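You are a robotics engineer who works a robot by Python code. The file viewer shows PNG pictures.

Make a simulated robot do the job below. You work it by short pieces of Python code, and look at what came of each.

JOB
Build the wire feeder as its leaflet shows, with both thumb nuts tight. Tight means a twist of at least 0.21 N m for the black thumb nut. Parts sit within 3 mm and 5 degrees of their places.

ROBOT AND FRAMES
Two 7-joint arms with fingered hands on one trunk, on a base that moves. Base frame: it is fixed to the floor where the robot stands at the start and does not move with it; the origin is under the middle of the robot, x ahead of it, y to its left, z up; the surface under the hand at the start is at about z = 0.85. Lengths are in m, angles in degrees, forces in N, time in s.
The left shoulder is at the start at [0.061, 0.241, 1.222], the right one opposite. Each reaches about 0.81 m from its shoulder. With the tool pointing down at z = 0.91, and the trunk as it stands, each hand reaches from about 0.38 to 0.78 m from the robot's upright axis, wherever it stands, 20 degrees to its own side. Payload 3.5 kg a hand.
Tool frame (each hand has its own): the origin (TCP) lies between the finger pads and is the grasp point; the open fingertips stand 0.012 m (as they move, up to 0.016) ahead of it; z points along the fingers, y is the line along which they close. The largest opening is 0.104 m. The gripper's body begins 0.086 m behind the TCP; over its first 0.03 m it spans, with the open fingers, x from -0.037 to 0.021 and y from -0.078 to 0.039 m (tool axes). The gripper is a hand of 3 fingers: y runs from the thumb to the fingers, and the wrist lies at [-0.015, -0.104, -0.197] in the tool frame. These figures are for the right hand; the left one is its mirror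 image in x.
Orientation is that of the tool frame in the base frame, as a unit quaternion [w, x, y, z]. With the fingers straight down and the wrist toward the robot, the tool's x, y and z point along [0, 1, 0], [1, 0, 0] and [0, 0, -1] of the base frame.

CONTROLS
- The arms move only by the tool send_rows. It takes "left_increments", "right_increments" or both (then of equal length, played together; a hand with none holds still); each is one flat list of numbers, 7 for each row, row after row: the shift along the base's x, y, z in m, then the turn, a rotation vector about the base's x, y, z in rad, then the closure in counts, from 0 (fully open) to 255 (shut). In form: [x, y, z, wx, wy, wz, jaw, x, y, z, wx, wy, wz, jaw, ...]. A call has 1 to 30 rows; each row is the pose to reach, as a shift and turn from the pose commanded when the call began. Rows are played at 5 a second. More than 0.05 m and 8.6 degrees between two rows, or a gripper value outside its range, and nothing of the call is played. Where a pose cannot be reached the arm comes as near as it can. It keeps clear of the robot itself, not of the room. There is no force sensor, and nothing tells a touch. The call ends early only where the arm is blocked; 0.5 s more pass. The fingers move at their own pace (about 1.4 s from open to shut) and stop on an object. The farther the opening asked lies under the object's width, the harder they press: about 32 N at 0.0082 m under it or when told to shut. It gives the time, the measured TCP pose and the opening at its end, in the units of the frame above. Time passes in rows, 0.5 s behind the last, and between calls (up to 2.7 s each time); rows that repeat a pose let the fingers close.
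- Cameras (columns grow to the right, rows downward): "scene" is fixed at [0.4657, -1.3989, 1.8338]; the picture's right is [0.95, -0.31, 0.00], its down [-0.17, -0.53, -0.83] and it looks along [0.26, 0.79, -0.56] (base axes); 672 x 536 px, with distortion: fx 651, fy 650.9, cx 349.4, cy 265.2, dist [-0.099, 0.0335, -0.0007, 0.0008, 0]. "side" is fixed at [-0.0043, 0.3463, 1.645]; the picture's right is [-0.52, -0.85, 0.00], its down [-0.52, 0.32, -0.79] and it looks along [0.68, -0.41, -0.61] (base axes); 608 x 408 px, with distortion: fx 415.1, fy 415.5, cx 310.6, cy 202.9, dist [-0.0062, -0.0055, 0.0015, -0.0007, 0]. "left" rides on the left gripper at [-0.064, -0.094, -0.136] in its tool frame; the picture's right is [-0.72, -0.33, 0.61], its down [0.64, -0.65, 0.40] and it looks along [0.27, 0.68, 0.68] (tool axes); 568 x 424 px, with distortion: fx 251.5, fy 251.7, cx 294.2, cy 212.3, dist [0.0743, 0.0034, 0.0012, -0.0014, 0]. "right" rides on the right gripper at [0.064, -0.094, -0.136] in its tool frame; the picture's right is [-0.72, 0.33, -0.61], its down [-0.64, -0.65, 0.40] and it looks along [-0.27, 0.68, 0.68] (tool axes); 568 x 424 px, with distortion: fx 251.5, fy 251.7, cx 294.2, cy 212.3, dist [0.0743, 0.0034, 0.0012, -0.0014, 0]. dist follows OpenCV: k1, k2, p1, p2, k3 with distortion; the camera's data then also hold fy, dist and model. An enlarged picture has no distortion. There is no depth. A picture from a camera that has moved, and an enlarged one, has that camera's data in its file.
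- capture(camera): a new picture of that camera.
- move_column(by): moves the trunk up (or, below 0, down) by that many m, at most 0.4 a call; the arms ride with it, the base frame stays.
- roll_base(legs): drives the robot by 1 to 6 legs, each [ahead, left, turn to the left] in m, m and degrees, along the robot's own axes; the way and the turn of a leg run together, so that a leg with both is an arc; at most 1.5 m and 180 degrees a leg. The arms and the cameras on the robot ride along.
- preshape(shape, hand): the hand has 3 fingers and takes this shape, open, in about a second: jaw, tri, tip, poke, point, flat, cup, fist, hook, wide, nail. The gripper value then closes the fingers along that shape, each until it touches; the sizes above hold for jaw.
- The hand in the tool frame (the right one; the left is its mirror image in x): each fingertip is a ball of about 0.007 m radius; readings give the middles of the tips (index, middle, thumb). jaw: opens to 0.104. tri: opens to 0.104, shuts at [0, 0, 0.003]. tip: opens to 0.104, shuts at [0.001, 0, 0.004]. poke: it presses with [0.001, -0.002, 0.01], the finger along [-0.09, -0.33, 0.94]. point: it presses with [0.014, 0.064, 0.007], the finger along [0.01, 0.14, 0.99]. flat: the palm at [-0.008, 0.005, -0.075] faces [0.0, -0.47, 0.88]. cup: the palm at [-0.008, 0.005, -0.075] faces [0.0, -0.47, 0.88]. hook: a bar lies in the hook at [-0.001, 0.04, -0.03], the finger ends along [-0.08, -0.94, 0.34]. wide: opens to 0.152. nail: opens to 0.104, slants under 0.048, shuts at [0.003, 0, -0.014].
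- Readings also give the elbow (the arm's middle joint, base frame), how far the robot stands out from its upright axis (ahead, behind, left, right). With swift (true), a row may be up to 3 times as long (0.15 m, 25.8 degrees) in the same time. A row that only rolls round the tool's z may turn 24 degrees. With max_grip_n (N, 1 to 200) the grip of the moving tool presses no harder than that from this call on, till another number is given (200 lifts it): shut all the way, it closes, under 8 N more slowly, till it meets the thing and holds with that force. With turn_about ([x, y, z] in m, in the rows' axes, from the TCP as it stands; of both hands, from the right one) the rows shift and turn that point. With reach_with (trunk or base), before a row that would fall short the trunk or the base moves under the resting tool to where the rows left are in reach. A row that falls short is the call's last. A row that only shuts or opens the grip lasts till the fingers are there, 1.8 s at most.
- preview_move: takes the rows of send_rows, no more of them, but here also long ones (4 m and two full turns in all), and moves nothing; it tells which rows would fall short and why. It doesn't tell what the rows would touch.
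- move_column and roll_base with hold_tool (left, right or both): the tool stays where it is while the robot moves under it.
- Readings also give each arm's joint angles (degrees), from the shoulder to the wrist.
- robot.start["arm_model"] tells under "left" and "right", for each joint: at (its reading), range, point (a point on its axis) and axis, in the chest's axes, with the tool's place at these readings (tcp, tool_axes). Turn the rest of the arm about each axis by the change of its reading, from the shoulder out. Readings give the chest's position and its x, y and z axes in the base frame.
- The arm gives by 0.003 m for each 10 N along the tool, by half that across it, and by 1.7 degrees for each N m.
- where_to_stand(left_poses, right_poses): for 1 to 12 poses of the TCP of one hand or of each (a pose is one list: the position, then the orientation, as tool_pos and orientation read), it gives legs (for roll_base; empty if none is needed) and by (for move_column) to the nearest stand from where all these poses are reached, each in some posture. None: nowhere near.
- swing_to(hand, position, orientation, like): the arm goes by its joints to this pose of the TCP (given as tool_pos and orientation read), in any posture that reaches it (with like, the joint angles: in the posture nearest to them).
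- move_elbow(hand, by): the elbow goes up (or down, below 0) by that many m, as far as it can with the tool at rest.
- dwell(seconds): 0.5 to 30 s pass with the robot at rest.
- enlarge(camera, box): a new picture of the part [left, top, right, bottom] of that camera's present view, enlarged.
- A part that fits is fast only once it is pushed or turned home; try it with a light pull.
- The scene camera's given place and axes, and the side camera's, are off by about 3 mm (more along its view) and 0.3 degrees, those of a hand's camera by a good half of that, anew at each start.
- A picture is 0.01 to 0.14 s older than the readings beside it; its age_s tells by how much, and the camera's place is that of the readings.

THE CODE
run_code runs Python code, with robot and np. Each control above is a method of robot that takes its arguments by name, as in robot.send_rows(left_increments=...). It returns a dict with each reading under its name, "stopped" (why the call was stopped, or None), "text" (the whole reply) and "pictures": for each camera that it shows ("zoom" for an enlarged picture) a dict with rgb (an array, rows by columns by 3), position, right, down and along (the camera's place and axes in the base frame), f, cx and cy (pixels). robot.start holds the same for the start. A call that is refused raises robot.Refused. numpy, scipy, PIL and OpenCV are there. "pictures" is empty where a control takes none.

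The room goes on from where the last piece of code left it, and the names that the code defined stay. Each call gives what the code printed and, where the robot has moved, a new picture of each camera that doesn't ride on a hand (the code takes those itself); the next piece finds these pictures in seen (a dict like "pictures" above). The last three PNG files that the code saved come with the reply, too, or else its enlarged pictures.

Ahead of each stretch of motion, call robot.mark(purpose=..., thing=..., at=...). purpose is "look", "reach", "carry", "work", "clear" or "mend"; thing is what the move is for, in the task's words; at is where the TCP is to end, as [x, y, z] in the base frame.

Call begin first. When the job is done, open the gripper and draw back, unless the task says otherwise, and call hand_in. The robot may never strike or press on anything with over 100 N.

Request:
begin()

```text
The code runs in /workdir/runs/start0.
t: 0.0
left_tool_pos: [0.3883, 0.2993, 1.0236]
left_orientation: [-0.001, 0.707, 0.707, 0.0]
left_width: 0.1039
left_shape: jaw
left_fingertips: [[-0.0057, 0.0579, 0.0039], [0.0109, 0.0594, 0.0034], [0.0005, -0.0591, 0.0025]]
left_joint angles: [21.4, 48.5, 1.3, 143.8, 47.2, -106.5, 38.4]
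left_elbow: [0.14, 0.4692, 1.0382]
right_tool_pos: [0.5509, -0.1339, 1.1324]
right_orientation: [0.0, 0.707, 0.707, -0.001]
right_width: 0.1036
right_shape: jaw
right_fingertips: [[0.0057, 0.0583, 0.0029], [-0.0106, 0.0597, 0.004], [0.0, -0.0592, 0.0024]]
right_joint angles: [73.4, 16.9, -35.6, 101.8, 33.1, -115.0, 41.8]
right_elbow: [0.337, -0.3123, 1.1272]
trunk travel left (down, up): [-0.318, 0.436]
robot x, y, heading: [-0.0009, -0.002, -0.1]
stands out: [0.627, 0.24, 0.544, 0.381]
chest position: [0.0409, -0.0005, 1.2241]
chest axes: [[0.9936, 0.0, -0.1132], [0.0, 1.0, 0.0], [0.1132, 0.0, 0.9936]]
at 0 s; pictures: scene, side
```

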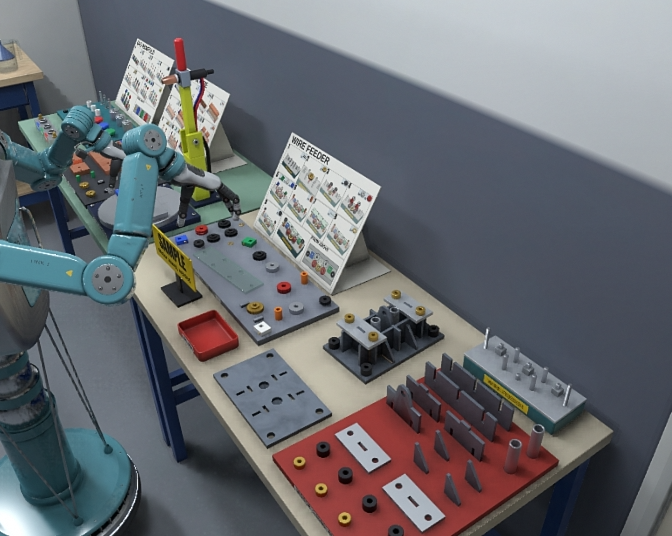

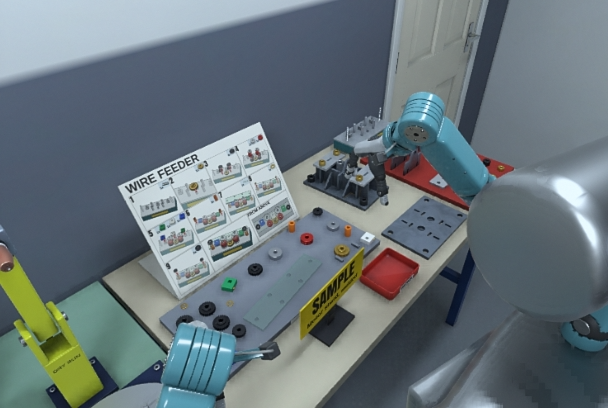

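```python
import cv2, json
from PIL import Image
def save(name, rgb): Image.fromarray(np.asarray(rgb).astype(np.uint8)).save(name)
r=robot.enlarge(camera="side", box=[110,115,310,305]); save("a.png", r["pictures"]["zoom"]["rgb"])
print(r["text"])
r=robot.enlarge(camera="scene", box=[245,125,390,300]); save("b.png", r["pictures"]["zoom"]["rgb"])
r=robot.enlarge(camera="side", box=[150,190,400,360]); save("c.png", r["pictures"]["zoom"]["rgb"])
print(robot.start.keys())
print(robot.start["arm_model"])
```

```text
2.15 times; it has an f, cx and cy of its own
dict_keys(['stopped', 'text', 't', 'left_tool_pos', 'left_orientation', 'left_width', 'left_shape', 'left_fingertips', 'left_joint angles', 'left_elbow', 'right_tool_pos', 'right_orientation', 'right_width', 'right_shape', 'right_fingertips', 'right_joint angles', 'right_elbow', 'trunk travel left (down, up)', 'robot x, y, heading', 'stands out', 'chest position', 'chest axes', 'pictures', 'arm_model'])
{'left': {'at': [21.4, 48.48, 1.34, 143.81, 47.19, -106.51, 38.39], 'range': [[-66.0, 170.0], [-23.0, 147.0], [-147.0, 147.0], [2.0, 144.0], [-164.0, 164.0], [-115.0, 115.0], [-172.0, 172.0]], 'point': [[0.02, 0.1735, 0.0], [0.02, 0.2405, 0.0], [0.0419, 0.3083, -0.0558], [0.1195, 0.4668, -0.1752], [0.1763, 0.4268, -0.1124], [0.2426, 0.3141, 0.0245], [0.2804, 0.3141, -0.0155]], 'axis': [[0.0, -1.0, 0.0], [0.9311, 0.0, 0.3648], [-0.2418, -0.7487, 0.6172], [0.2948, -0.6627, -0.6884], [-0.3506, 0.5952, -0.7231], [-0.4517, -0.7838, -0.4261], [-0.6869, 0.0008, 0.7267]], 'slides': [False, False, False, False, False, False, False], 'tcp': [0.3684, 0.2989, -0.1599], 'tool_axes': [[0.0005, 1.0, -0.0006], [0.9938, -0.0005, 0.1113], [0.1113, -0.0006, -0.9938]]}, 'right': {'at': [73.37, 16.85, -35.57, 101.77, 33.06, -115.02, 41.77],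 'range': [[-66.0, 170.0], [-23.0, 147.0], [-147.0, 147.0], [2.0, 144.0], [-164.0, 164.0], [-115.0, 115.0], [-172.0, 172.0]], 'point': [[0.02, -0.1735, 0.0], [0.02, -0.2405, 0.0], [0.103, -0.2668, -0.0248], [0.3079, -0.312, -0.0616], [0.3537, -0.263, 0.0037], [0.3914, -0.1486, 0.1498], [0.4292, -0.1486, 0.1099]], 'axis': [[0.0, -1.0, 0.0], [-0.2862, 0.0, -0.9582], [0.917, -0.2899, -0.2739], [-0.0595, -0.7784, 0.6249], [0.1989, 0.6042, 0.7716], [0.4837, -0.7453, 0.4589], [0.6882, 0.0, -0.7255]], 'slides': [False, False, False, False, False, False, False], 'tcp': [0.5175, -0.1336, -0.0344], 'tool_axes': [[-0.0006, 1.0, -0.0006], [0.9936, 0.0006, 0.113], [0.113, -0.0005, -0.9936]]}}
at 0 s; pictures: a.png, b.png, c.png
```

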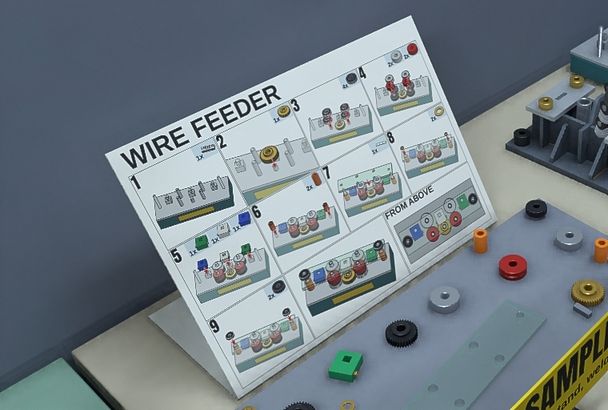

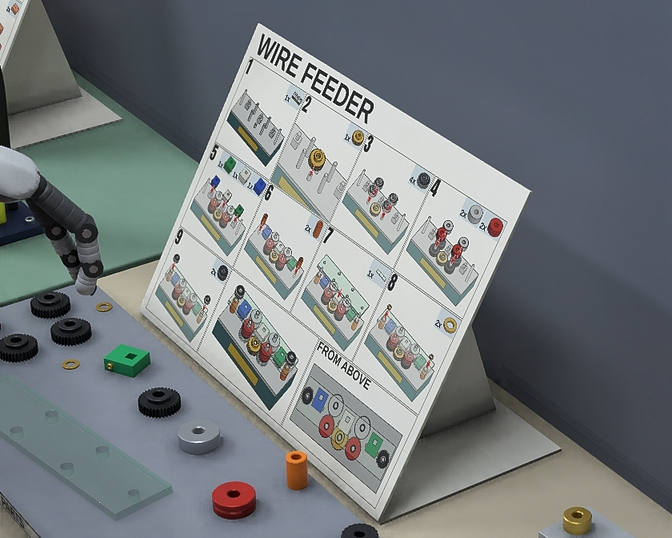

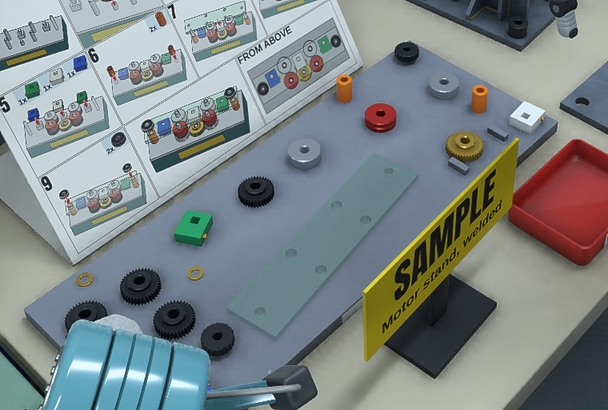

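```python
def zoom(cam, box, name=None):
    r=robot.enlarge(camera=cam, box=box)
    p=r["pictures"]["zoom"]
    if name: save(name,p["rgb"])
    return p
zoom("side",[120,155,220,225],"a.png")
zoom("side",[190,130,290,200],"b.png")
zoom("side",[145,205,245,300],"c.png")
```

```text
at 0 s; pictures: a.png, b.png, c.png
```

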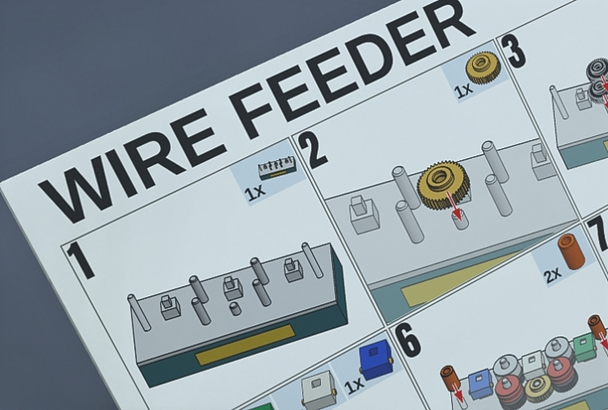

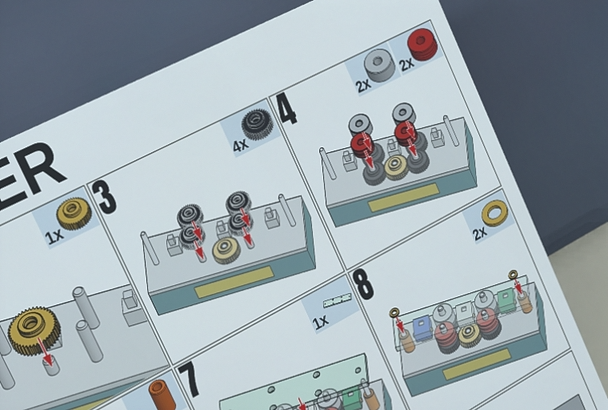

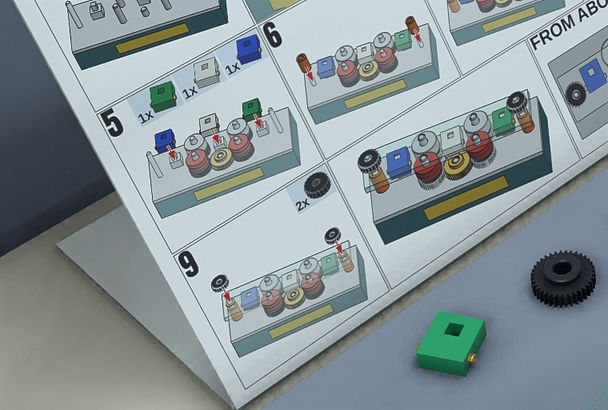

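```python
zoom("side",[205,180,305,260],"a.png")
zoom("scene",[450,315,600,440],"b.png")
zoom("scene",[145,205,350,370],"c.png")
```

```text
at 0 s; pictures: a.png, b.png, c.png
```

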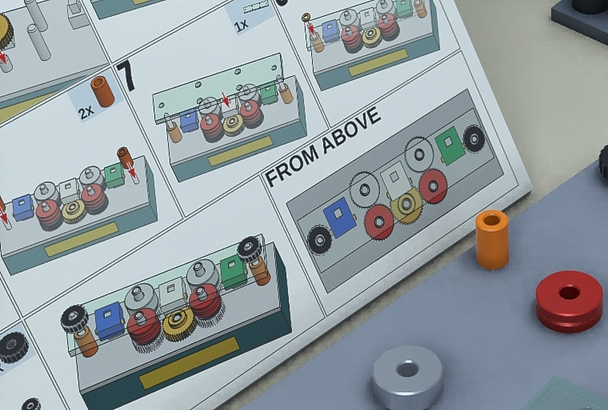

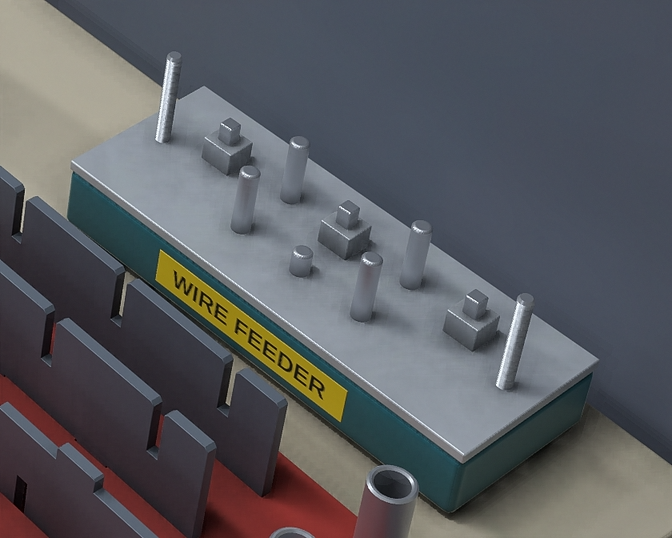

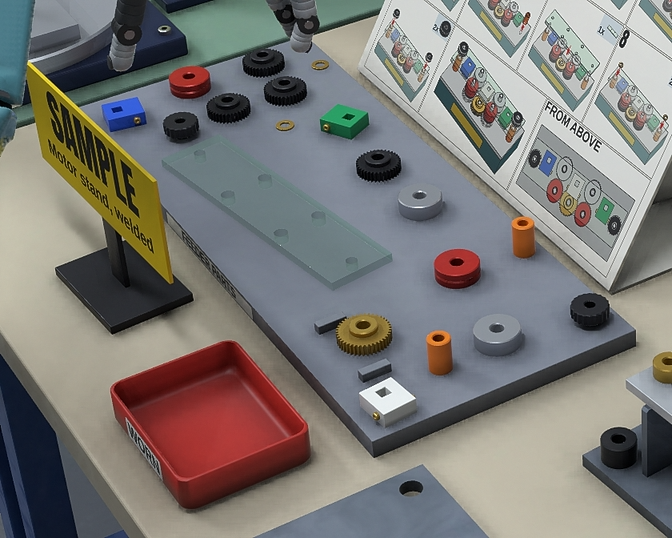

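```python
for c,n in (("left","a.png"),("right","b.png")):
    r=robot.capture(camera=c); p=r["pictures"][c]; save(n,p["rgb"])
    print({k:v for k,v in p.items() if k!="rgb"})
for c in ("scene","side"):
    r=robot.capture(camera=c); p=r["pictures"][c]
    print({k:v for k,v in p.items() if k!="rgb"})
p=zoom("scene",[280,190,350,290],"c.png")
print({k:v for k,v in p.items() if k!="rgb"})
```

```text
{'position': array([0.2934, 0.2358, 1.1604]), 'right': array([-0.3279, -0.7196, -0.6121]), 'down': array([-0.6525,  0.641 , -0.404 ]), 'along': array([ 0.6832,  0.267 , -0.6798]), 'f': 251.5, 'cx': 294.2, 'cy': 212.3, 'fy': 251.7, 'dist': array([ 0.0743,  0.0034,  0.0012, -0.0014,  0.    ]), 'model': 'radial', 'age_s': 0.03}
{'position': array([ 0.4557, -0.0716,  1.2676]), 'right': array([ 0.3265, -0.7191,  0.6134]), 'down': array([-0.6534, -0.6407, -0.4033]), 'along': array([ 0.683 , -0.2692, -0.6791]), 'f': 251.5, 'cx': 294.2, 'cy': 212.3, 'fy': 251.7, 'dist': array([ 0.0743,  0.0034,  0.0012, -0.0014,  0.    ]), 'model': 'radial', 'age_s': 0.037}
{'position': array([ 0.4657, -1.3989,  1.8338]), 'right': array([ 0.9493, -0.3143,  0.    ]), 'down': array([-0.1747, -0.5277, -0.8313]), 'along': array([ 0.2613,  0.7891, -0.5559]), 'f': 651.0, 'cx': 349.4, 'cy': 265.2, 'fy': 650.9, 'dist': array([-0.099 ,  0.0335, -0.0007,  0.0008,  0.    ]), 'model': 'radial', 'age_s': 0.047}
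{'position': array([-0.0043,  0.3463,  1.645 ]), 'right': array([-0.5195, -0.8545,  0.    ]), 'down': array([-0.5208,  0.3166, -0.7928]), 'along': array([ 0.6774, -0.4119, -0.6095]), 'f': 415.1, 'cx': 310.6, 'cy': 202.9, 'fy': 415.5, 'dist': array([-0.0062, -0.0055,  0.0015, -0.0007,  0.    ]), 'model': 'radial', 'age_s': 0.042}
{'position': array([ 0.4657, -1.3989,  1.8338]), 'right': array([ 0.9493, -0.3143,  0.    ]), 'down': array([-0.1747, -0.5277, -0.8313]), 'along': array([ 0.2613,  0.7891, -0.5559]), 'f': 3490.9, 'cx': 520.8, 'cy': 404.1, 'age_s': 0.047}
at 0 s; pictures: a.png, b.png, c.png
```

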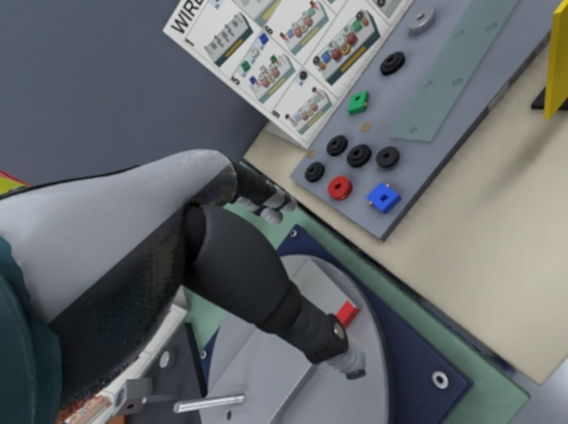

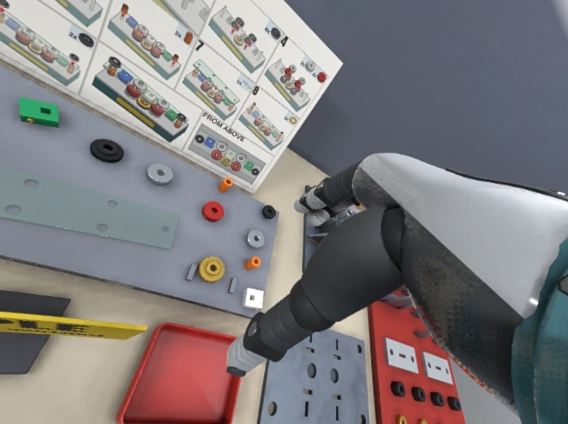

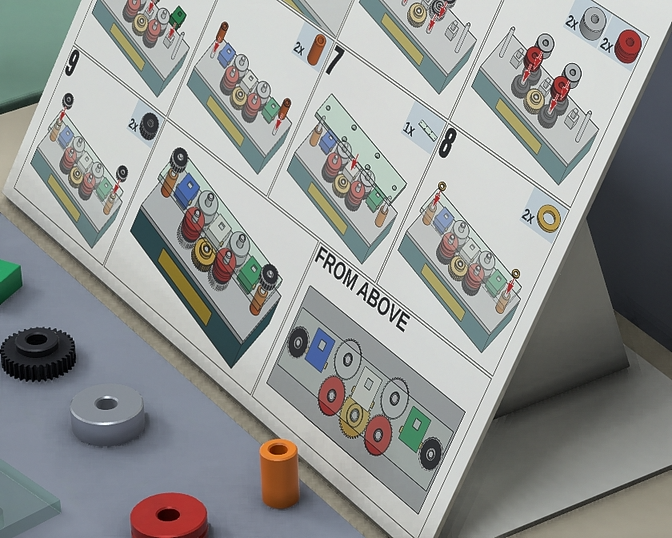

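```python
zoom("right",[180,110,285,195],"a.png")
zoom("right",[80,45,200,145],"b.png")
zoom("right",[170,170,300,320],"c.png")
```

```text
at 0 s; pictures: a.png, b.png, c.png
```

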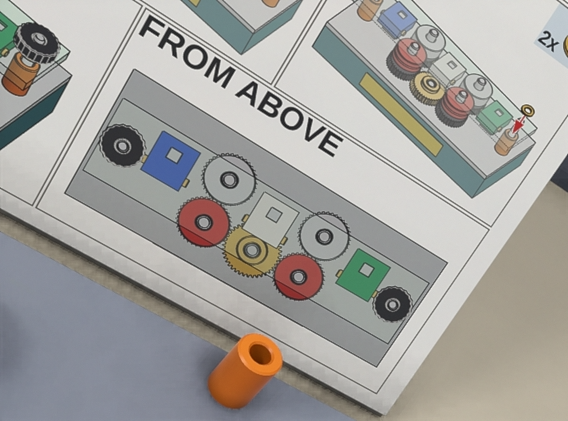

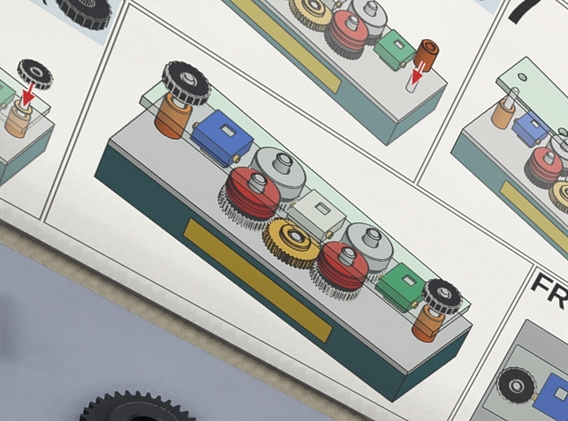

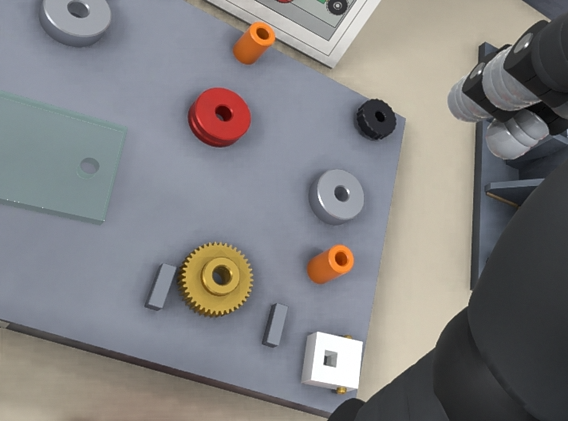

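```python
zoom("left",[290,130,410,225],"a.png")
zoom("left",[220,20,340,110],"b.png")
zoom("left",[330,30,470,150],"c.png")
```

```text
at 0 s; pictures: a.png, b.png, c.png
```

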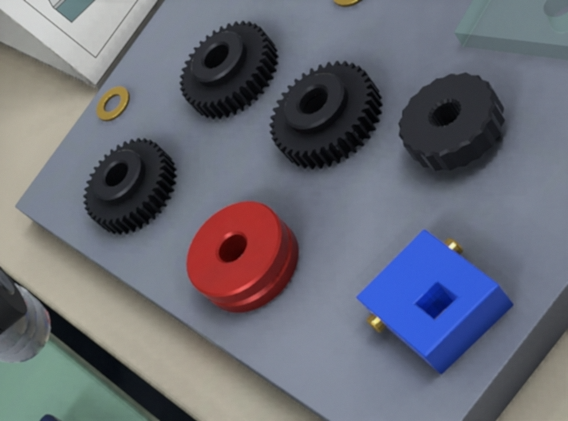

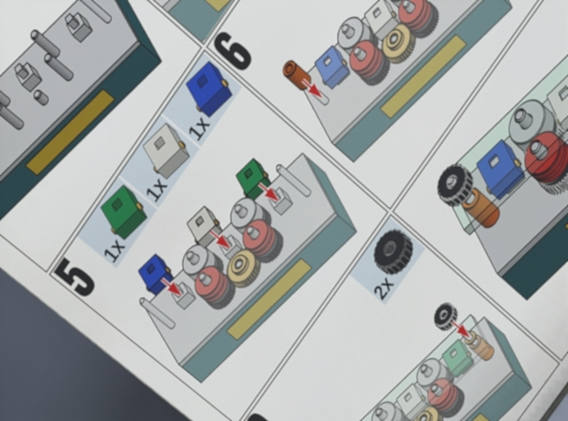

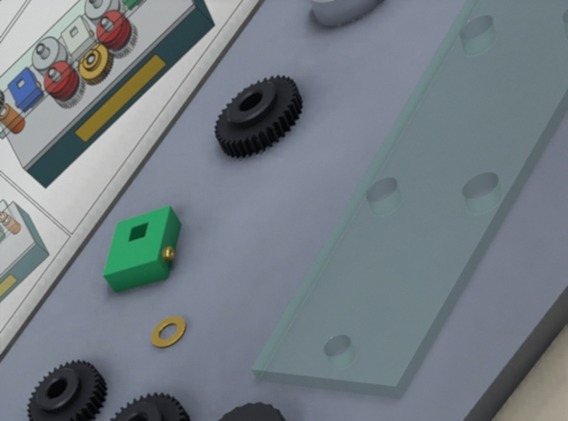

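```python
from scipy.spatial.transform import Rotation as Rot
from scipy.optimize import least_squares
def Kof(p): return np.array([[p["f"],0,p["cx"]],[0,p.get("fy",p["f"]),p["cy"]],[0,0,1.]])
def Rc(p): return np.array([p["right"],p["down"],p["along"]],float)
def ray(p,uv):
    uv=np.array(uv,float).reshape(-1,1,2)
    d=np.array(p.get("dist",np.zeros(5)),float)
    n=cv2.undistortPoints(uv,Kof(p),d).reshape(-1,2)
    v=np.c_[n,np.ones(len(n))]@Rc(p)
    v/=np.linalg.norm(v,axis=1,keepdims=True)
    return v if len(v)>1 else v[0]
def proj(p,X):
    X=np.array(X,float).reshape(-1,3)
    Y=(X-np.array(p["position"]))@Rc(p).T
    d=np.array(p.get("dist",np.zeros(5)),float)
    uv,_=cv2.projectPoints(Y,np.zeros(3),np.zeros(3),Kof(p),d)
    uv=uv.reshape(-1,2)
    return uv if len(uv)>1 else uv[0]
def onz(p,uv,z):
    v=ray(p,uv); o=np.array(p["position"])
    if v.ndim==1: return o+v*(z-o[2])/v[2]
    return o+v*((z-o[2])/v[:,2])[:,None]
def tri(*obs):
    A=np.zeros((3,3));b=np.zeros(3)
    for p,uv in obs:
        v=ray(p,uv);M=np.eye(3)-np.outer(v,v);A+=M;b+=M@np.array(p["position"])
    X=np.linalg.solve(A,b)
    res=[np.linalg.norm(np.cross(X-np.array(p["position"]),ray(p,uv))) for p,uv in obs]
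    return X,np.round(res,4)
np.set_printoptions(precision=4,suppress=True,linewidth=160)
B1=zoom("scene",[460,320,595,430],"a.png")
B2=zoom("side",[325,95,405,155],"b.png")
B3=zoom("side",[330,220,400,270],"c.png")
```

```text
at 0 s; pictures: a.png, b.png, c.png
```

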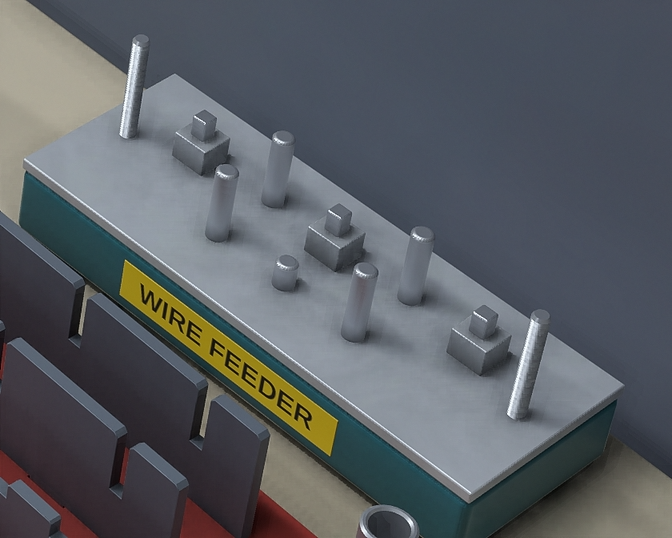

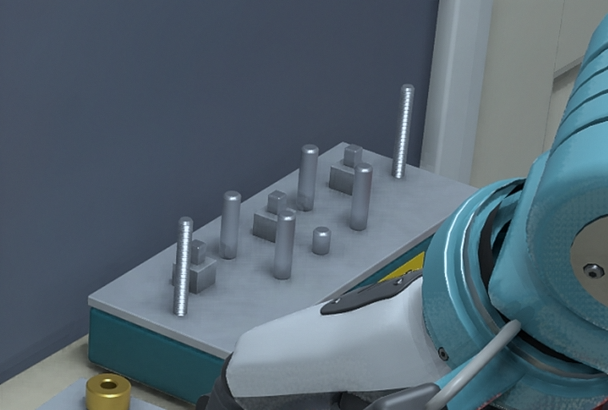

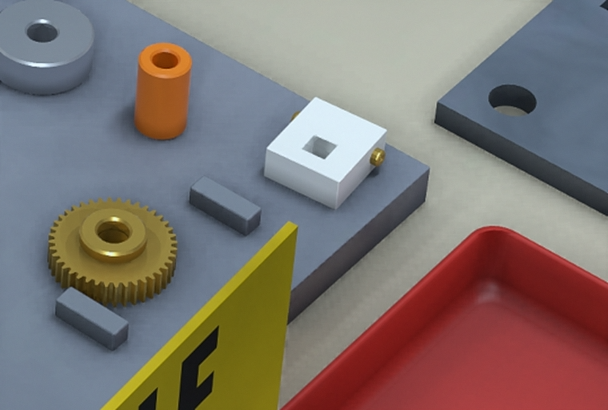

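```python
pts={
"studL_top":((141,38),(186,220)),"studL_bot":((128,134),(180,313)),
"studR_top":((541,314),(408,87)),"studR_bot":((517,415),(398,177)),
"shBL_top":((283,135),(232,194)),"shBL_bot":((273,202),(229,255)),
"shFL_top":((227,169),(287,212)),"shFL_bot":((217,236),(283,275)),
"shBR_top":((422,232),(310,147)),"shBR_bot":((410,299),(305,208)),
"shFR_top":((366,267),(364,166)),"shFR_bot":((355,336),(359,226)),
"pin_top":((287,260),(322,230)),"pin_bot":((284,285),(321,250)),
"pegM_top":((339,209),(278,194)),"pegR_top":((485,311),(353,149)),
"cornerBL":((176,74),(88,298)),"cornerBR":((625,385),(343,143))}
for k,(a,b) in pts.items():
    print(k,*tri((B1,a),(B2,b)))
for uv in [(23,160),(471,497)]: print(onz(B1,uv,0.89))
```

```text
studL_top [ 1.0844 -0.4711  0.9507] [0.0026 0.0026]
studL_bot [ 1.0851 -0.4714  0.8944] [0.0025 0.0025]
studR_top [ 1.1529 -0.6764  0.9504] [0.0024 0.0024]
studR_bot [ 1.1537 -0.6768  0.8933] [0.0026 0.0026]
shBL_top [ 1.1239 -0.5315  0.933 ] [0.0024 0.0024]
shBL_bot [ 1.1243 -0.5328  0.8947] [0.0024 0.0024]
shFL_top [ 1.0894 -0.5435  0.9335] [0.0021 0.0021]
shFL_bot [ 1.0896 -0.5444  0.8948] [0.0023 0.0023]
shBR_top [ 1.148  -0.6039  0.9328] [0.0021 0.0021]
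shBR_bot [ 1.1489 -0.6047  0.8942] [0.0024 0.0024]
shFR_top [ 1.1136 -0.6154  0.9328] [0.0025 0.0025]
shFR_bot [ 1.1143 -0.6169  0.8945] [0.0024 0.0024]
pin_top [ 1.1017 -0.5792  0.9079] [0.0025 0.0025]
pin_bot [ 1.1019 -0.5804  0.8947] [0.0021 0.0021]
pegM_top [ 1.1309 -0.5694  0.9202] [0.0026 0.0026]
pegR_top [ 1.1559 -0.6421  0.9192] [0.0027 0.0027]
cornerBL [ 1.1274 -0.4395  0.8932] [0.0028 0.0028]
cornerBR [ 1.2059 -0.6766  0.8937] [0.0026 0.0026]
[ 1.0368 -0.4656  0.89  ]
[ 1.1159 -0.7048  0.89  ]
at 0 s; pictures: none, as the robot has not moved
```

```python
M1=zoom("scene",[165,210,275,298],"a.png")
M2=zoom("scene",[232,255,342,343],"b.png")
M3=zoom("side",[280,200,390,274],"c.png")
```

```text
at 0 s; pictures: a.png, b.png, c.png
```

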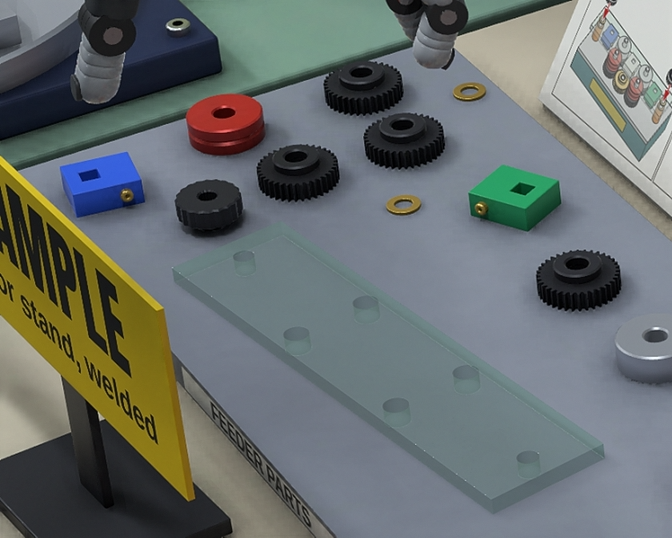

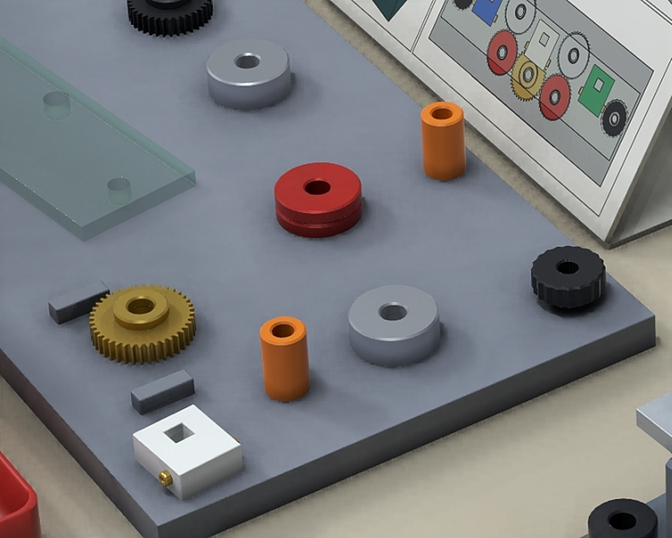

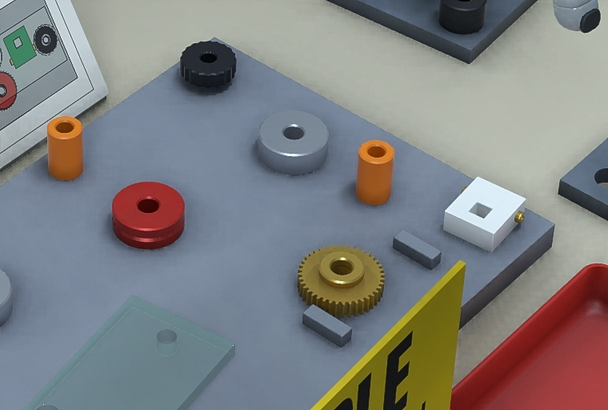

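```python
M4=zoom("side",[160,255,290,345],"a.png")
M5=zoom("side",[225,240,335,335],"b.png")
M6=zoom("scene",[185,235,275,305],"c.png")
```

```text
at 0 s; pictures: a.png, b.png, c.png
```

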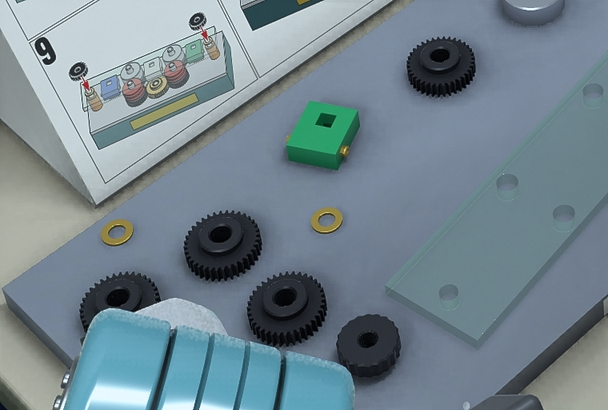

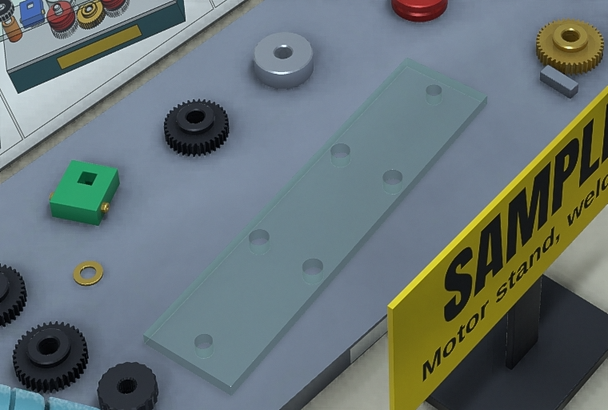

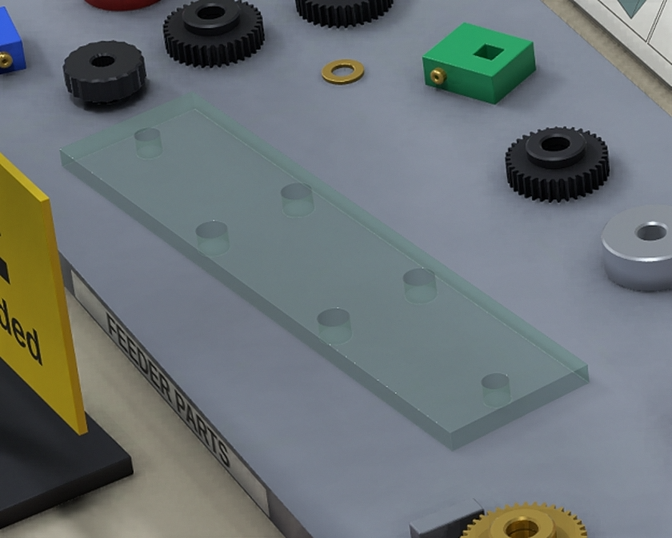

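```python
P={
"brass":((M2,(141,305)),(M3,(342,266))),
"sp1":((M2,(283,329)),(M3,(376,151))),
"sp2":((M2,(442,113)),(M3,(64,127))),
"red1":((M2,(317,186)),(M3,(148,204))),
"grey1":((M2,(393,311)),(M3,(293,132))),
"grey2":((M2,(247,61)),(M5,(283,51))),
"nut1":((M2,(568,267)),(M3,(208,58))),
"white_hole":((M2,(178,433)),(M3,(481,210))),
"gearA":((M1,(577,263)),(M4,(440,54))),
"gearB":((M1,(402,123)),(M4,(220,233))),
"gearC":((M1,(296,155)),(M4,(285,297))),
"gearD":((M1,(361,71)),(M4,(117,297))),
"nut2":((M1,(207,195)),(M4,(368,339))),
"green_hole":((M1,(522,188)),(M4,(326,120))),
"wash1":((M1,(404,204)),(M4,(327,220))),
"wash2":((M1,(470,91)),(M4,(117,232))),
"pl_hL":((M6,(147,135)),(M5,(203,341))),
"pl_hR":((M6,(496,382)),(M5,(433,90))),
"pl_BL":((M6,(297,191)),(M5,(259,237))),
"pl_FL":((M6,(212,230)),(M5,(312,266))),
"pl_BR":((M6,(420,277)),(M5,(340,150))),
"pl_FR":((M6,(334,318)),(M5,(392,177))),
"mat_BR":((M2,(655,315)),(M3,(215,38))),
"mat_FR":((M2,(160,524)),(M3,(554,225))),
}
for k,v in P.items(): print(k,*tri(*v))
print("red2",onz(M1,(224,112),0.877),"blue",onz(M1,(90,175),0.875))
S0=robot.capture(camera="scene")["pictures"]["scene"]; D0=robot.capture(camera="side")["pictures"]["side"]
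print("table corners", onz(S0,(612,431),0.85), onz(S0,(133,290),0.85), onz(S0,(295,535),0.85))
print("sign top", tri((S0,(153,224)),(D0,(300,311))), tri((S0,(192,259)),(D0,(363,248))))
print("leaflet top", tri((S0,(292,132)),(D0,(118,186))), tri((S0,(381,187)),(D0,(261,122))))
print("leaflet bot", tri((S0,(255,226)),(D0,(179,298))), tri((S0,(331,294)),(D0,(300,217))))
```

```text
brass [ 0.6395 -0.1401  0.8794] [0.0031 0.0031]
sp1 [ 0.6861 -0.1923  0.8944] [0.003 0.003]
sp2 [ 0.7833 -0.0684  0.8941] [0.0028 0.0028]
red1 [ 0.7252 -0.083   0.8797] [0.0027 0.0027]
grey1 [ 0.7339 -0.1752  0.8794] [0.0028 0.0028]
grey2 [0.7184 0.0176 0.8796] [0.0026 0.0026]
nut1 [ 0.8079 -0.17    0.88  ] [0.0028 0.0028]
white_hole [ 0.6372 -0.2222  0.8784] [0.0029 0.0029]
gearA [0.698  0.0862 0.8792] [0.003 0.003]
gearB [0.6439 0.2337 0.8792] [0.0033 0.0033]
gearC [0.5912 0.2202 0.8788] [0.0037 0.0037]
gearD [0.6334 0.29   0.8787] [0.0033 0.0033]
nut2 [0.5468 0.1955 0.8801] [0.0035 0.0035]
green_hole [0.6869 0.1588 0.8783] [0.0032 0.0032]
wash1 [0.6344 0.1817 0.8661] [0.0035 0.0035]
wash2 [0.6832 0.2766 0.8658] [0.0033 0.0033]
pl_hL [0.5564 0.1494 0.8726] [0.0032 0.0032]
pl_hR [ 0.6489 -0.0468  0.8727] [0.0029 0.0029]
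pl_BL [0.6029 0.0934 0.8729] [0.0034 0.0034]
pl_FL [0.5699 0.078  0.8728] [0.0032 0.0032]
pl_BR [0.6356 0.0243 0.873 ] [0.0031 0.0031]
pl_FR [0.6023 0.0089 0.8728] [0.0031 0.0031]
mat_BR [ 0.837  -0.1928  0.865 ] [0.003 0.003]
mat_FR [ 0.6215 -0.2567  0.8648] [0.0036 0.0036]
red2 [0.5677 0.2788 0.877 ] blue [0.5005 0.2434 0.875 ]
table corners [ 1.2387 -0.7338  0.85  ] [0.3573 0.0641 0.85  ] [ 0.5814 -0.7555  0.85  ]
sign top (array([0.4346, 0.1061, 1.0074]), array([0.0042, 0.0042])) (array([ 0.5089, -0.0968,  1.0106]), array([0.0056, 0.0056]))
leaflet top (array([0.8607, 0.3209, 1.1164]), array([0.0021, 0.0021])) (array([ 0.9791, -0.0866,  1.1164]), array([0.0031, 0.0031]))
leaflet bot (array([0.7229, 0.278 , 0.8532]), array([0.0025, 0.0025])) (array([ 0.836 , -0.1247,  0.8556]), array([0.004, 0.004]))
at 0 s; pictures: none, as the robot has not moved
```

```python
def Rtool(yaw, tilt=0.0):
    # yaw: direction (deg) of tool y in base xy; tilt: lean about tool x (deg)
    R0=np.array([[0,1,0],[1,0,0],[0,0,-1.]]).T
    return Rot.from_euler("z",yaw,degrees=True).as_matrix()@R0@Rot.from_euler("x",tilt,degrees=True).as_matrix()
def quat(R):
    q=Rot.from_matrix(R).as_quat(); q=np.r_[q[3],q[:3]]
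    return q
def Rq(q): return Rot.from_quat([q[1],q[2],q[3],q[0]]).as_matrix()
def pose(p,yaw): return [float(x) for x in list(p)+list(quat(Rtool(yaw)))]
for kw in [dict(right_poses=[pose([1.102,-0.58,0.91],18)]),
           dict(left_poses=[pose([1.102,-0.58,0.91],18)]),
           dict(right_poses=[pose([1.102,-0.58,0.91],18)],left_poses=[pose([1.09,-0.544,0.91],-18)]),
           dict(right_poses=[pose([1.153,-0.677,0.95],a) for a in (-30,18,60,100)]),
           dict(right_poses=[pose([1.102,-0.58,0.91],18),pose([0.64,-0.14,0.88],18)])]:
    try: print(robot.where_to_stand(**kw)["text"])
    except Exception as e: print("ERR",e)
    print("--")
zoom("scene",[0,250,260,536],"a.png")
zoom("scene",[300,280,620,536],"b.png")
```

```text
legs: [[0.45, -0.525, 0.0], [0.0, 0.0, 15.0]]
by: 0.0
--
legs: [[0.45, -0.675, 0.0], [0.0, 0.0, -15.0]]
by: 0.0
--
legs: [[0.45, -0.6, 0.0]]
by: 0.0
--
legs: [[0.45, -0.675, 0.0], [0.0, 0.0, 60.0]]
by: 0.0
--
legs: [[0.375, -0.375, 0.0], [0.0, 0.0, 30.0]]
by: 0.0
--
at 0 s; pictures: scene, side, a.png, b.png
```

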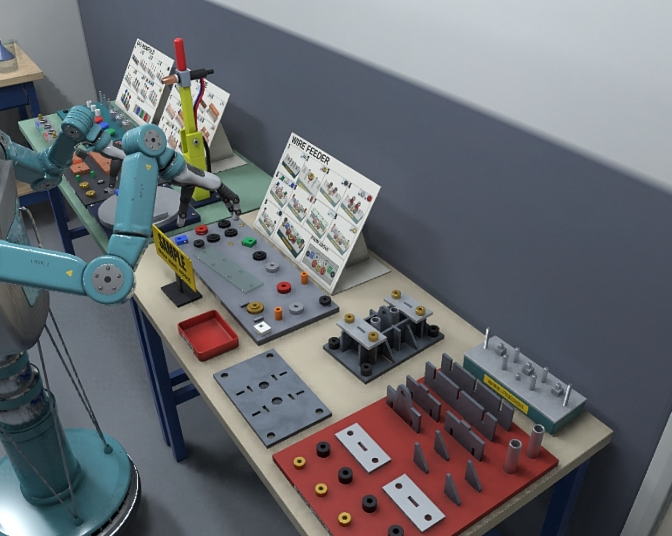

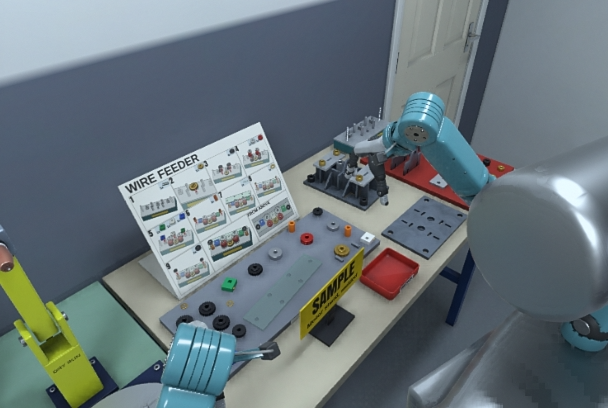

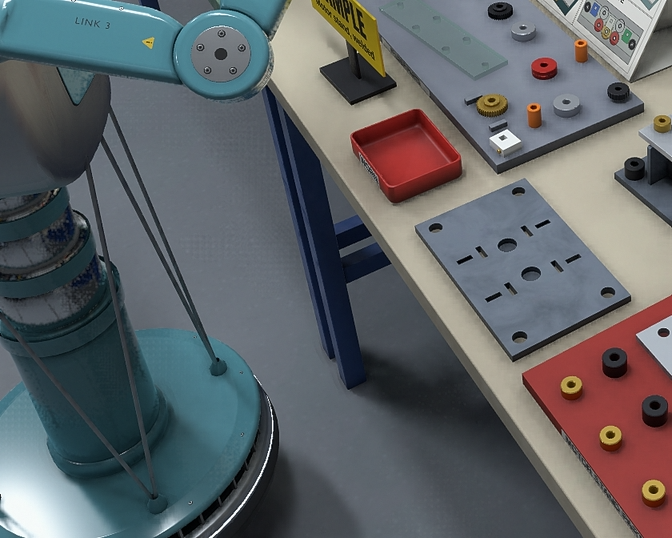

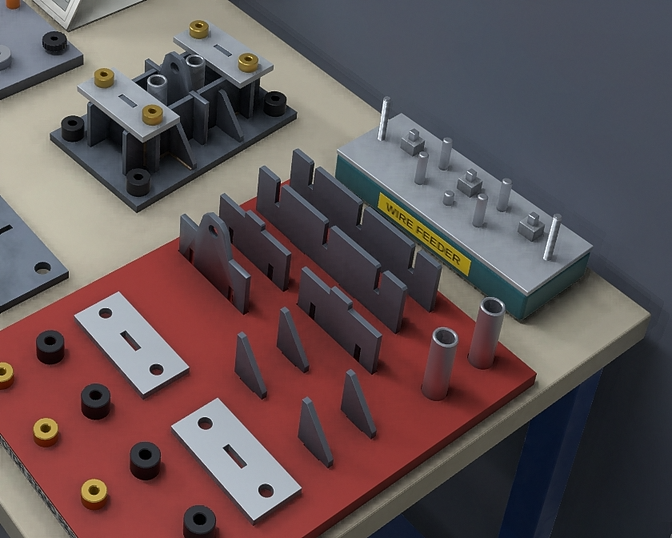

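```python
st=robot.start
for x in (0.7,0.75,0.8,0.85,0.9,1.0):
    d=np.array([x,-0.134,0.92])-np.array(st["right_tool_pos"])
    r=robot.preview_move(right_increments=[float(v) for v in d]+[0,0,0,0])
    print(x,r["text"]); print()
print(r.keys())
```

```text
0.7 every row is in reach
right fingertips at the last pose, as now bent (base frame): [[0.758, -0.128, 0.916], [0.759, -0.145, 0.915], [0.641, -0.134, 0.917]]

0.75 right hand would fall short: row 1 (row 1: the arm is stretched; short by 0.025 m and 0.0 degrees; the last pose is in reach with the trunk moved by -0.05 m; with reach_with the robot looks for a place from which the rows are in reach)
right fingertips at the last pose, as now bent (base frame): [[0.808, -0.128, 0.916], [0.809, -0.145, 0.915], [0.691, -0.134, 0.917]]

0.8 right hand would fall short: row 1 (row 1: the arm is stretched; short by 0.083 m and 0.0 degrees; the last pose is in reach with the trunk moved by -0.2 m; with reach_with the robot looks for a place from which the rows are in reach)
right fingertips at the last pose, as now bent (base frame): [[0.858, -0.128, 0.916], [0.859, -0.145, 0.915], [0.741, -0.134, 0.917]]

0.85 right hand would fall short: row 1 (row 1: the arm is stretched; short by 0.137 m and 0.0 degrees; no clear posture reaches the last pose from here; it does with the base 0.1 m ahead and 0.0 to the left and the trunk moved by -0.3; with reach_with the robot looks for a place from which the rows are in reach)
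right fingertips at the last pose, as now bent (base frame): [[0.908, -0.128, 0.916], [0.909, -0.145, 0.915], [0.791, -0.134, 0.917]]

0.9 right hand would fall short: row 1 (row 1: the arm is stretched; short by 0.188 m and 0.0 degrees; no clear posture reaches the last pose from here; it does with the base 0.2 m ahead and 0.0 to the left and the trunk moved by -0.15; with reach_with the robot looks for a place from which the rows are in reach)
right fingertips at the last pose, as now bent (base frame): [[0.958, -0.128, 0.916], [0.959, -0.145, 0.915], [0.841, -0.134, 0.917]]

1.0 right hand would fall short: row 1 (row 1: the arm is stretched; short by 0.289 m and 0.0 degrees; no clear posture reaches the last pose from here; it does with the base 0.3 m ahead and 0.0 to the left and the trunk moved by -0.15; with reach_with the robot looks for a place from which the rows are in reach)
right fingertips at the last pose, as now bent (base frame): [[1.058, -0.128, 0.916], [1.059, -0.145, 0.915], [0.941, -0.134, 0.917]]

dict_keys(['stopped', 'text', 'right hand would fall short', 'right fingertips at the last pose, as now bent (base frame)', 'pictures'])
at 0 s; pictures: scene, side
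```

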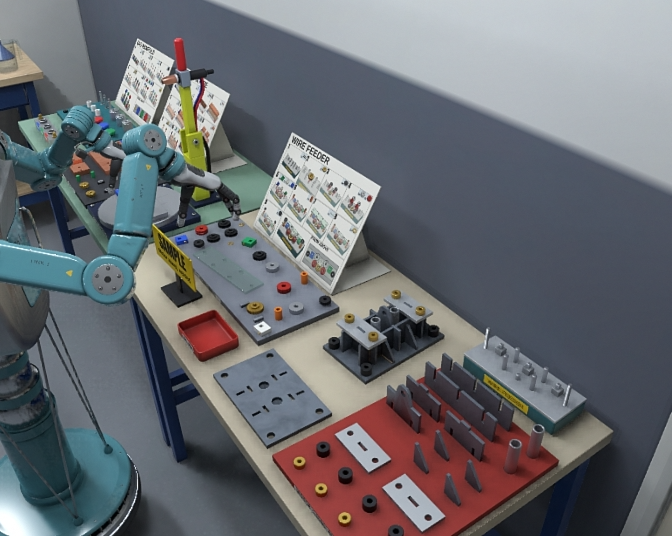

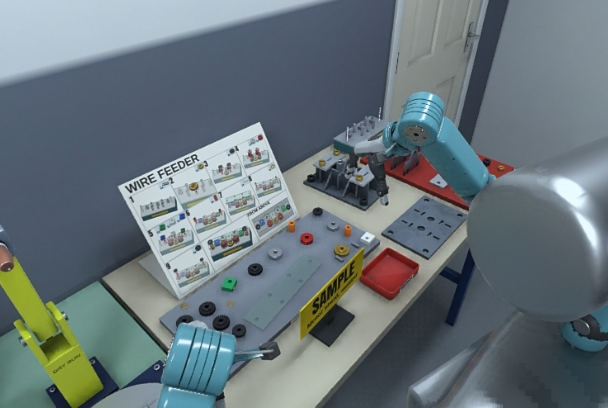

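```python
AM=robot.start["arm_model"]
def fk(hand,q,all_=False):
    m=AM[hand]; R=np.eye(3); t=np.zeros(3); pts=[]
    for i in range(7):
        a=np.array(m["axis"][i]); a=a/np.linalg.norm(a); p=np.array(m["point"][i])
        pts.append(R@p+t)
        Ri=Rot.from_rotvec(a*np.radians(q[i]-m["at"][i])).as_matrix()
        ti=p-Ri@p
        t=R@ti+t; R=R@Ri
    P=R@np.array(m["tcp"])+t; RR=R@np.array(m["tool_axes"]).T
    return (P,RR,np.array(pts)) if all_ else (P,RR)
Cp=np.array(st["chest position"]); CR=np.array(st["chest axes"]).T
for h in ("left","right"):
    P,RR,pts=fk(h,st[h+"_joint angles"],True)
    print(h,Cp+CR@P,st[h+"_tool_pos"]); print(CR@RR); print((CR@pts.T).T+Cp)
    print("lens",np.linalg.norm(pts[3]-pts[1]),np.linalg.norm(pts[5]-pts[3]),np.linalg.norm(pts[6]-pts[5]), "wrist in tool",RR.T@(pts[5]-P), RR.T@(pts[6]-P))
    print(fk(h,[0]*7,True))
T1=zoom("scene",[120,270,320,536],"a.png")
T2=zoom("side",[280,170,540,408],"b.png")
```

```text
left [0.3888 0.2983 1.0234] [0.3883, 0.2993, 1.0236]
[[ 0.0007  1.     -0.0025]
 [ 1.     -0.0008 -0.0004]
 [-0.0005 -0.0025 -1.    ]]
[[0.0608 0.173  1.2218]
 [0.0608 0.24   1.2218]
 [0.0762 0.3078 1.1639]
 [0.1398 0.4664 1.0366]
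 [0.2034 0.4263 1.0925]
 [0.2848 0.3135 1.2209]
 [0.3178 0.3135 1.1768]]
lens 0.30299666253136737 0.2799124686942944 0.055034898019347696 wrist in tool [ 0.015  -0.1045 -0.1973] [ 0.0151 -0.0714 -0.1533]
(array([-0.0152,  0.2254, -0.8005]), array([[ 0.0001,  0.7987, -0.6017],
       [ 1.    , -0.0001,  0.0001],
       [ 0.    , -0.6017, -0.7987]]), array([[ 0.02  ,  0.1735,  0.    ],
       [ 0.02  ,  0.2405,  0.    ],
       [ 0.02  ,  0.2406, -0.0905],
       [ 0.0487,  0.2405, -0.3016],
       [ 0.02  ,  0.2405, -0.3908],
       [ 0.02  ,  0.2405, -0.5801],
       [ 0.02  ,  0.2405, -0.6351]]))
right [ 0.5512 -0.1342  1.1315] [0.5509, -0.1339, 1.1324]
[[-0.0006  1.      0.0004]
 [ 1.      0.0006 -0.0006]
 [-0.0006  0.0004 -1.    ]]
[[ 0.0608 -0.174   1.2218]
 [ 0.0608 -0.241   1.2218]
 [ 0.1404 -0.2674  1.1878]
 [ 0.3398 -0.3127  1.1282]
 [ 0.3927 -0.2637  1.1879]
 [ 0.4466 -0.1492  1.3287]
 [ 0.4797 -0.1492  1.2848]]
lens 0.30297395720849435 0.2799317238441756 0.05496225977886999 wrist in tool [-0.015  -0.1045 -0.1973] [-0.015  -0.0714 -0.1533]
(array([-0.0152, -0.2255, -0.8005]), array([[-0.0002,  0.7987, -0.6017],
       [ 1.    ,  0.    , -0.0002],
       [-0.0001, -0.6017, -0.7987]]), array([[ 0.02  , -0.1735,  0.    ],
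       [ 0.02  , -0.2405,  0.    ],
       [ 0.02  , -0.2406, -0.0905],
       [ 0.0487, -0.2406, -0.3016],
       [ 0.02  , -0.2405, -0.3907],
       [ 0.02  , -0.2406, -0.5801],
       [ 0.02  , -0.2406, -0.635 ]]))
at 0 s; pictures: a.png, b.png
```

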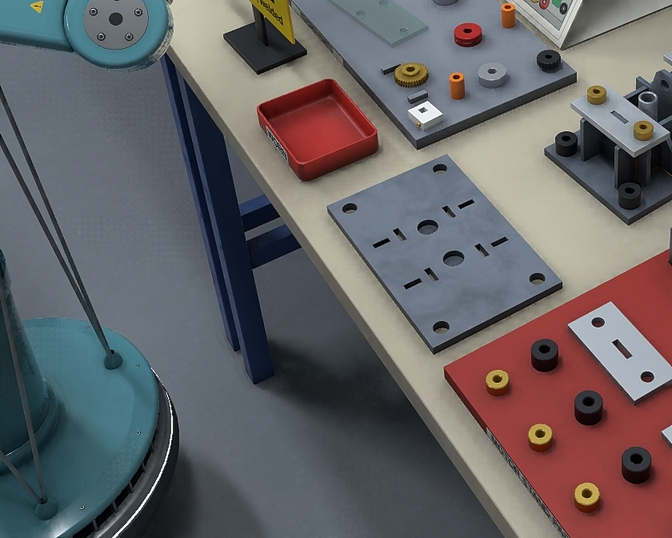

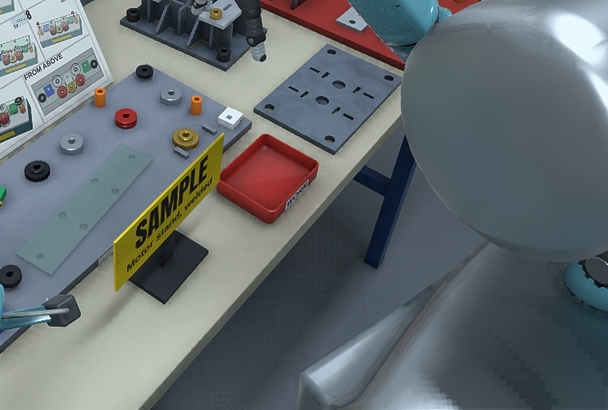

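```python
e1=onz(T1,(170,48),0.853); e2=onz(T1,(517,536),0.853); e3=onz(T2,(140,408),0.853); e4=onz(T2,(400,118),0.853)
print(e1,e2,e3,e4)
t=(e2-e3); t[2]=0; t/=np.linalg.norm(t); n=np.array([-t[1],t[0],0]); print("t",t,"n",n,np.degrees(np.arctan2(n[1],n[0])))
def nt(p): p=np.array(p); return np.round([p[:2]@n[:2],p[:2]@t[:2]],3)
for e in (e1,e2,e3,e4): print(nt(e))
l1=onz(T1,(255,384),0); l2=onz(T2,(376,268),0); print("legs",l1,nt(l1),l2,nt(l2))
print("feeder",nt([1.119,-0.574]), "table corner",nt([1.2387,-0.7338]))
for z in (0.15,0.2,0.25): print(z,"anchors",onz(T1,(113,360),z),onz(T1,(46,510),z),"rim",onz(T1,(178,430),z-0.05))
Z=zoom("scene",[380,340,560,490],"a.png")
Z2=zoom("side",[380,130,540,230],"b.png")
```

```text
[0.3601 0.0398 0.853 ] [ 0.6029 -0.7714  0.853 ] [0.3243 0.1364 0.853 ] [ 0.5071 -0.4789  0.853 ]
t [ 0.2933 -0.956   0.    ] n [0.956  0.2933 0.    ] 17.057124612514496
[0.356 0.068]
[0.35  0.914]
[ 0.35  -0.035]
[0.344 0.607]
legs [0.3604 0.2051 0.    ] [ 0.405 -0.09 ] [ 0.6684 -0.8428  0.    ] [0.392 1.002]
feeder [0.901 0.877] table corner [0.969 1.065]
0.15 anchors [0.1507 0.1977 0.15  ] [ 0.0526 -0.0625  0.15  ] rim [0.2387 0.0635 0.1   ]
0.2 anchors [0.1601 0.1503 0.2   ] [ 0.0649 -0.1022  0.2   ] rim [0.2453 0.0213 0.15  ]
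0.25 anchors [0.1694 0.1029 0.25  ] [ 0.0771 -0.1419  0.25  ] rim [ 0.2518 -0.0208  0.2   ]
at 0 s; pictures: a.png, b.png
```

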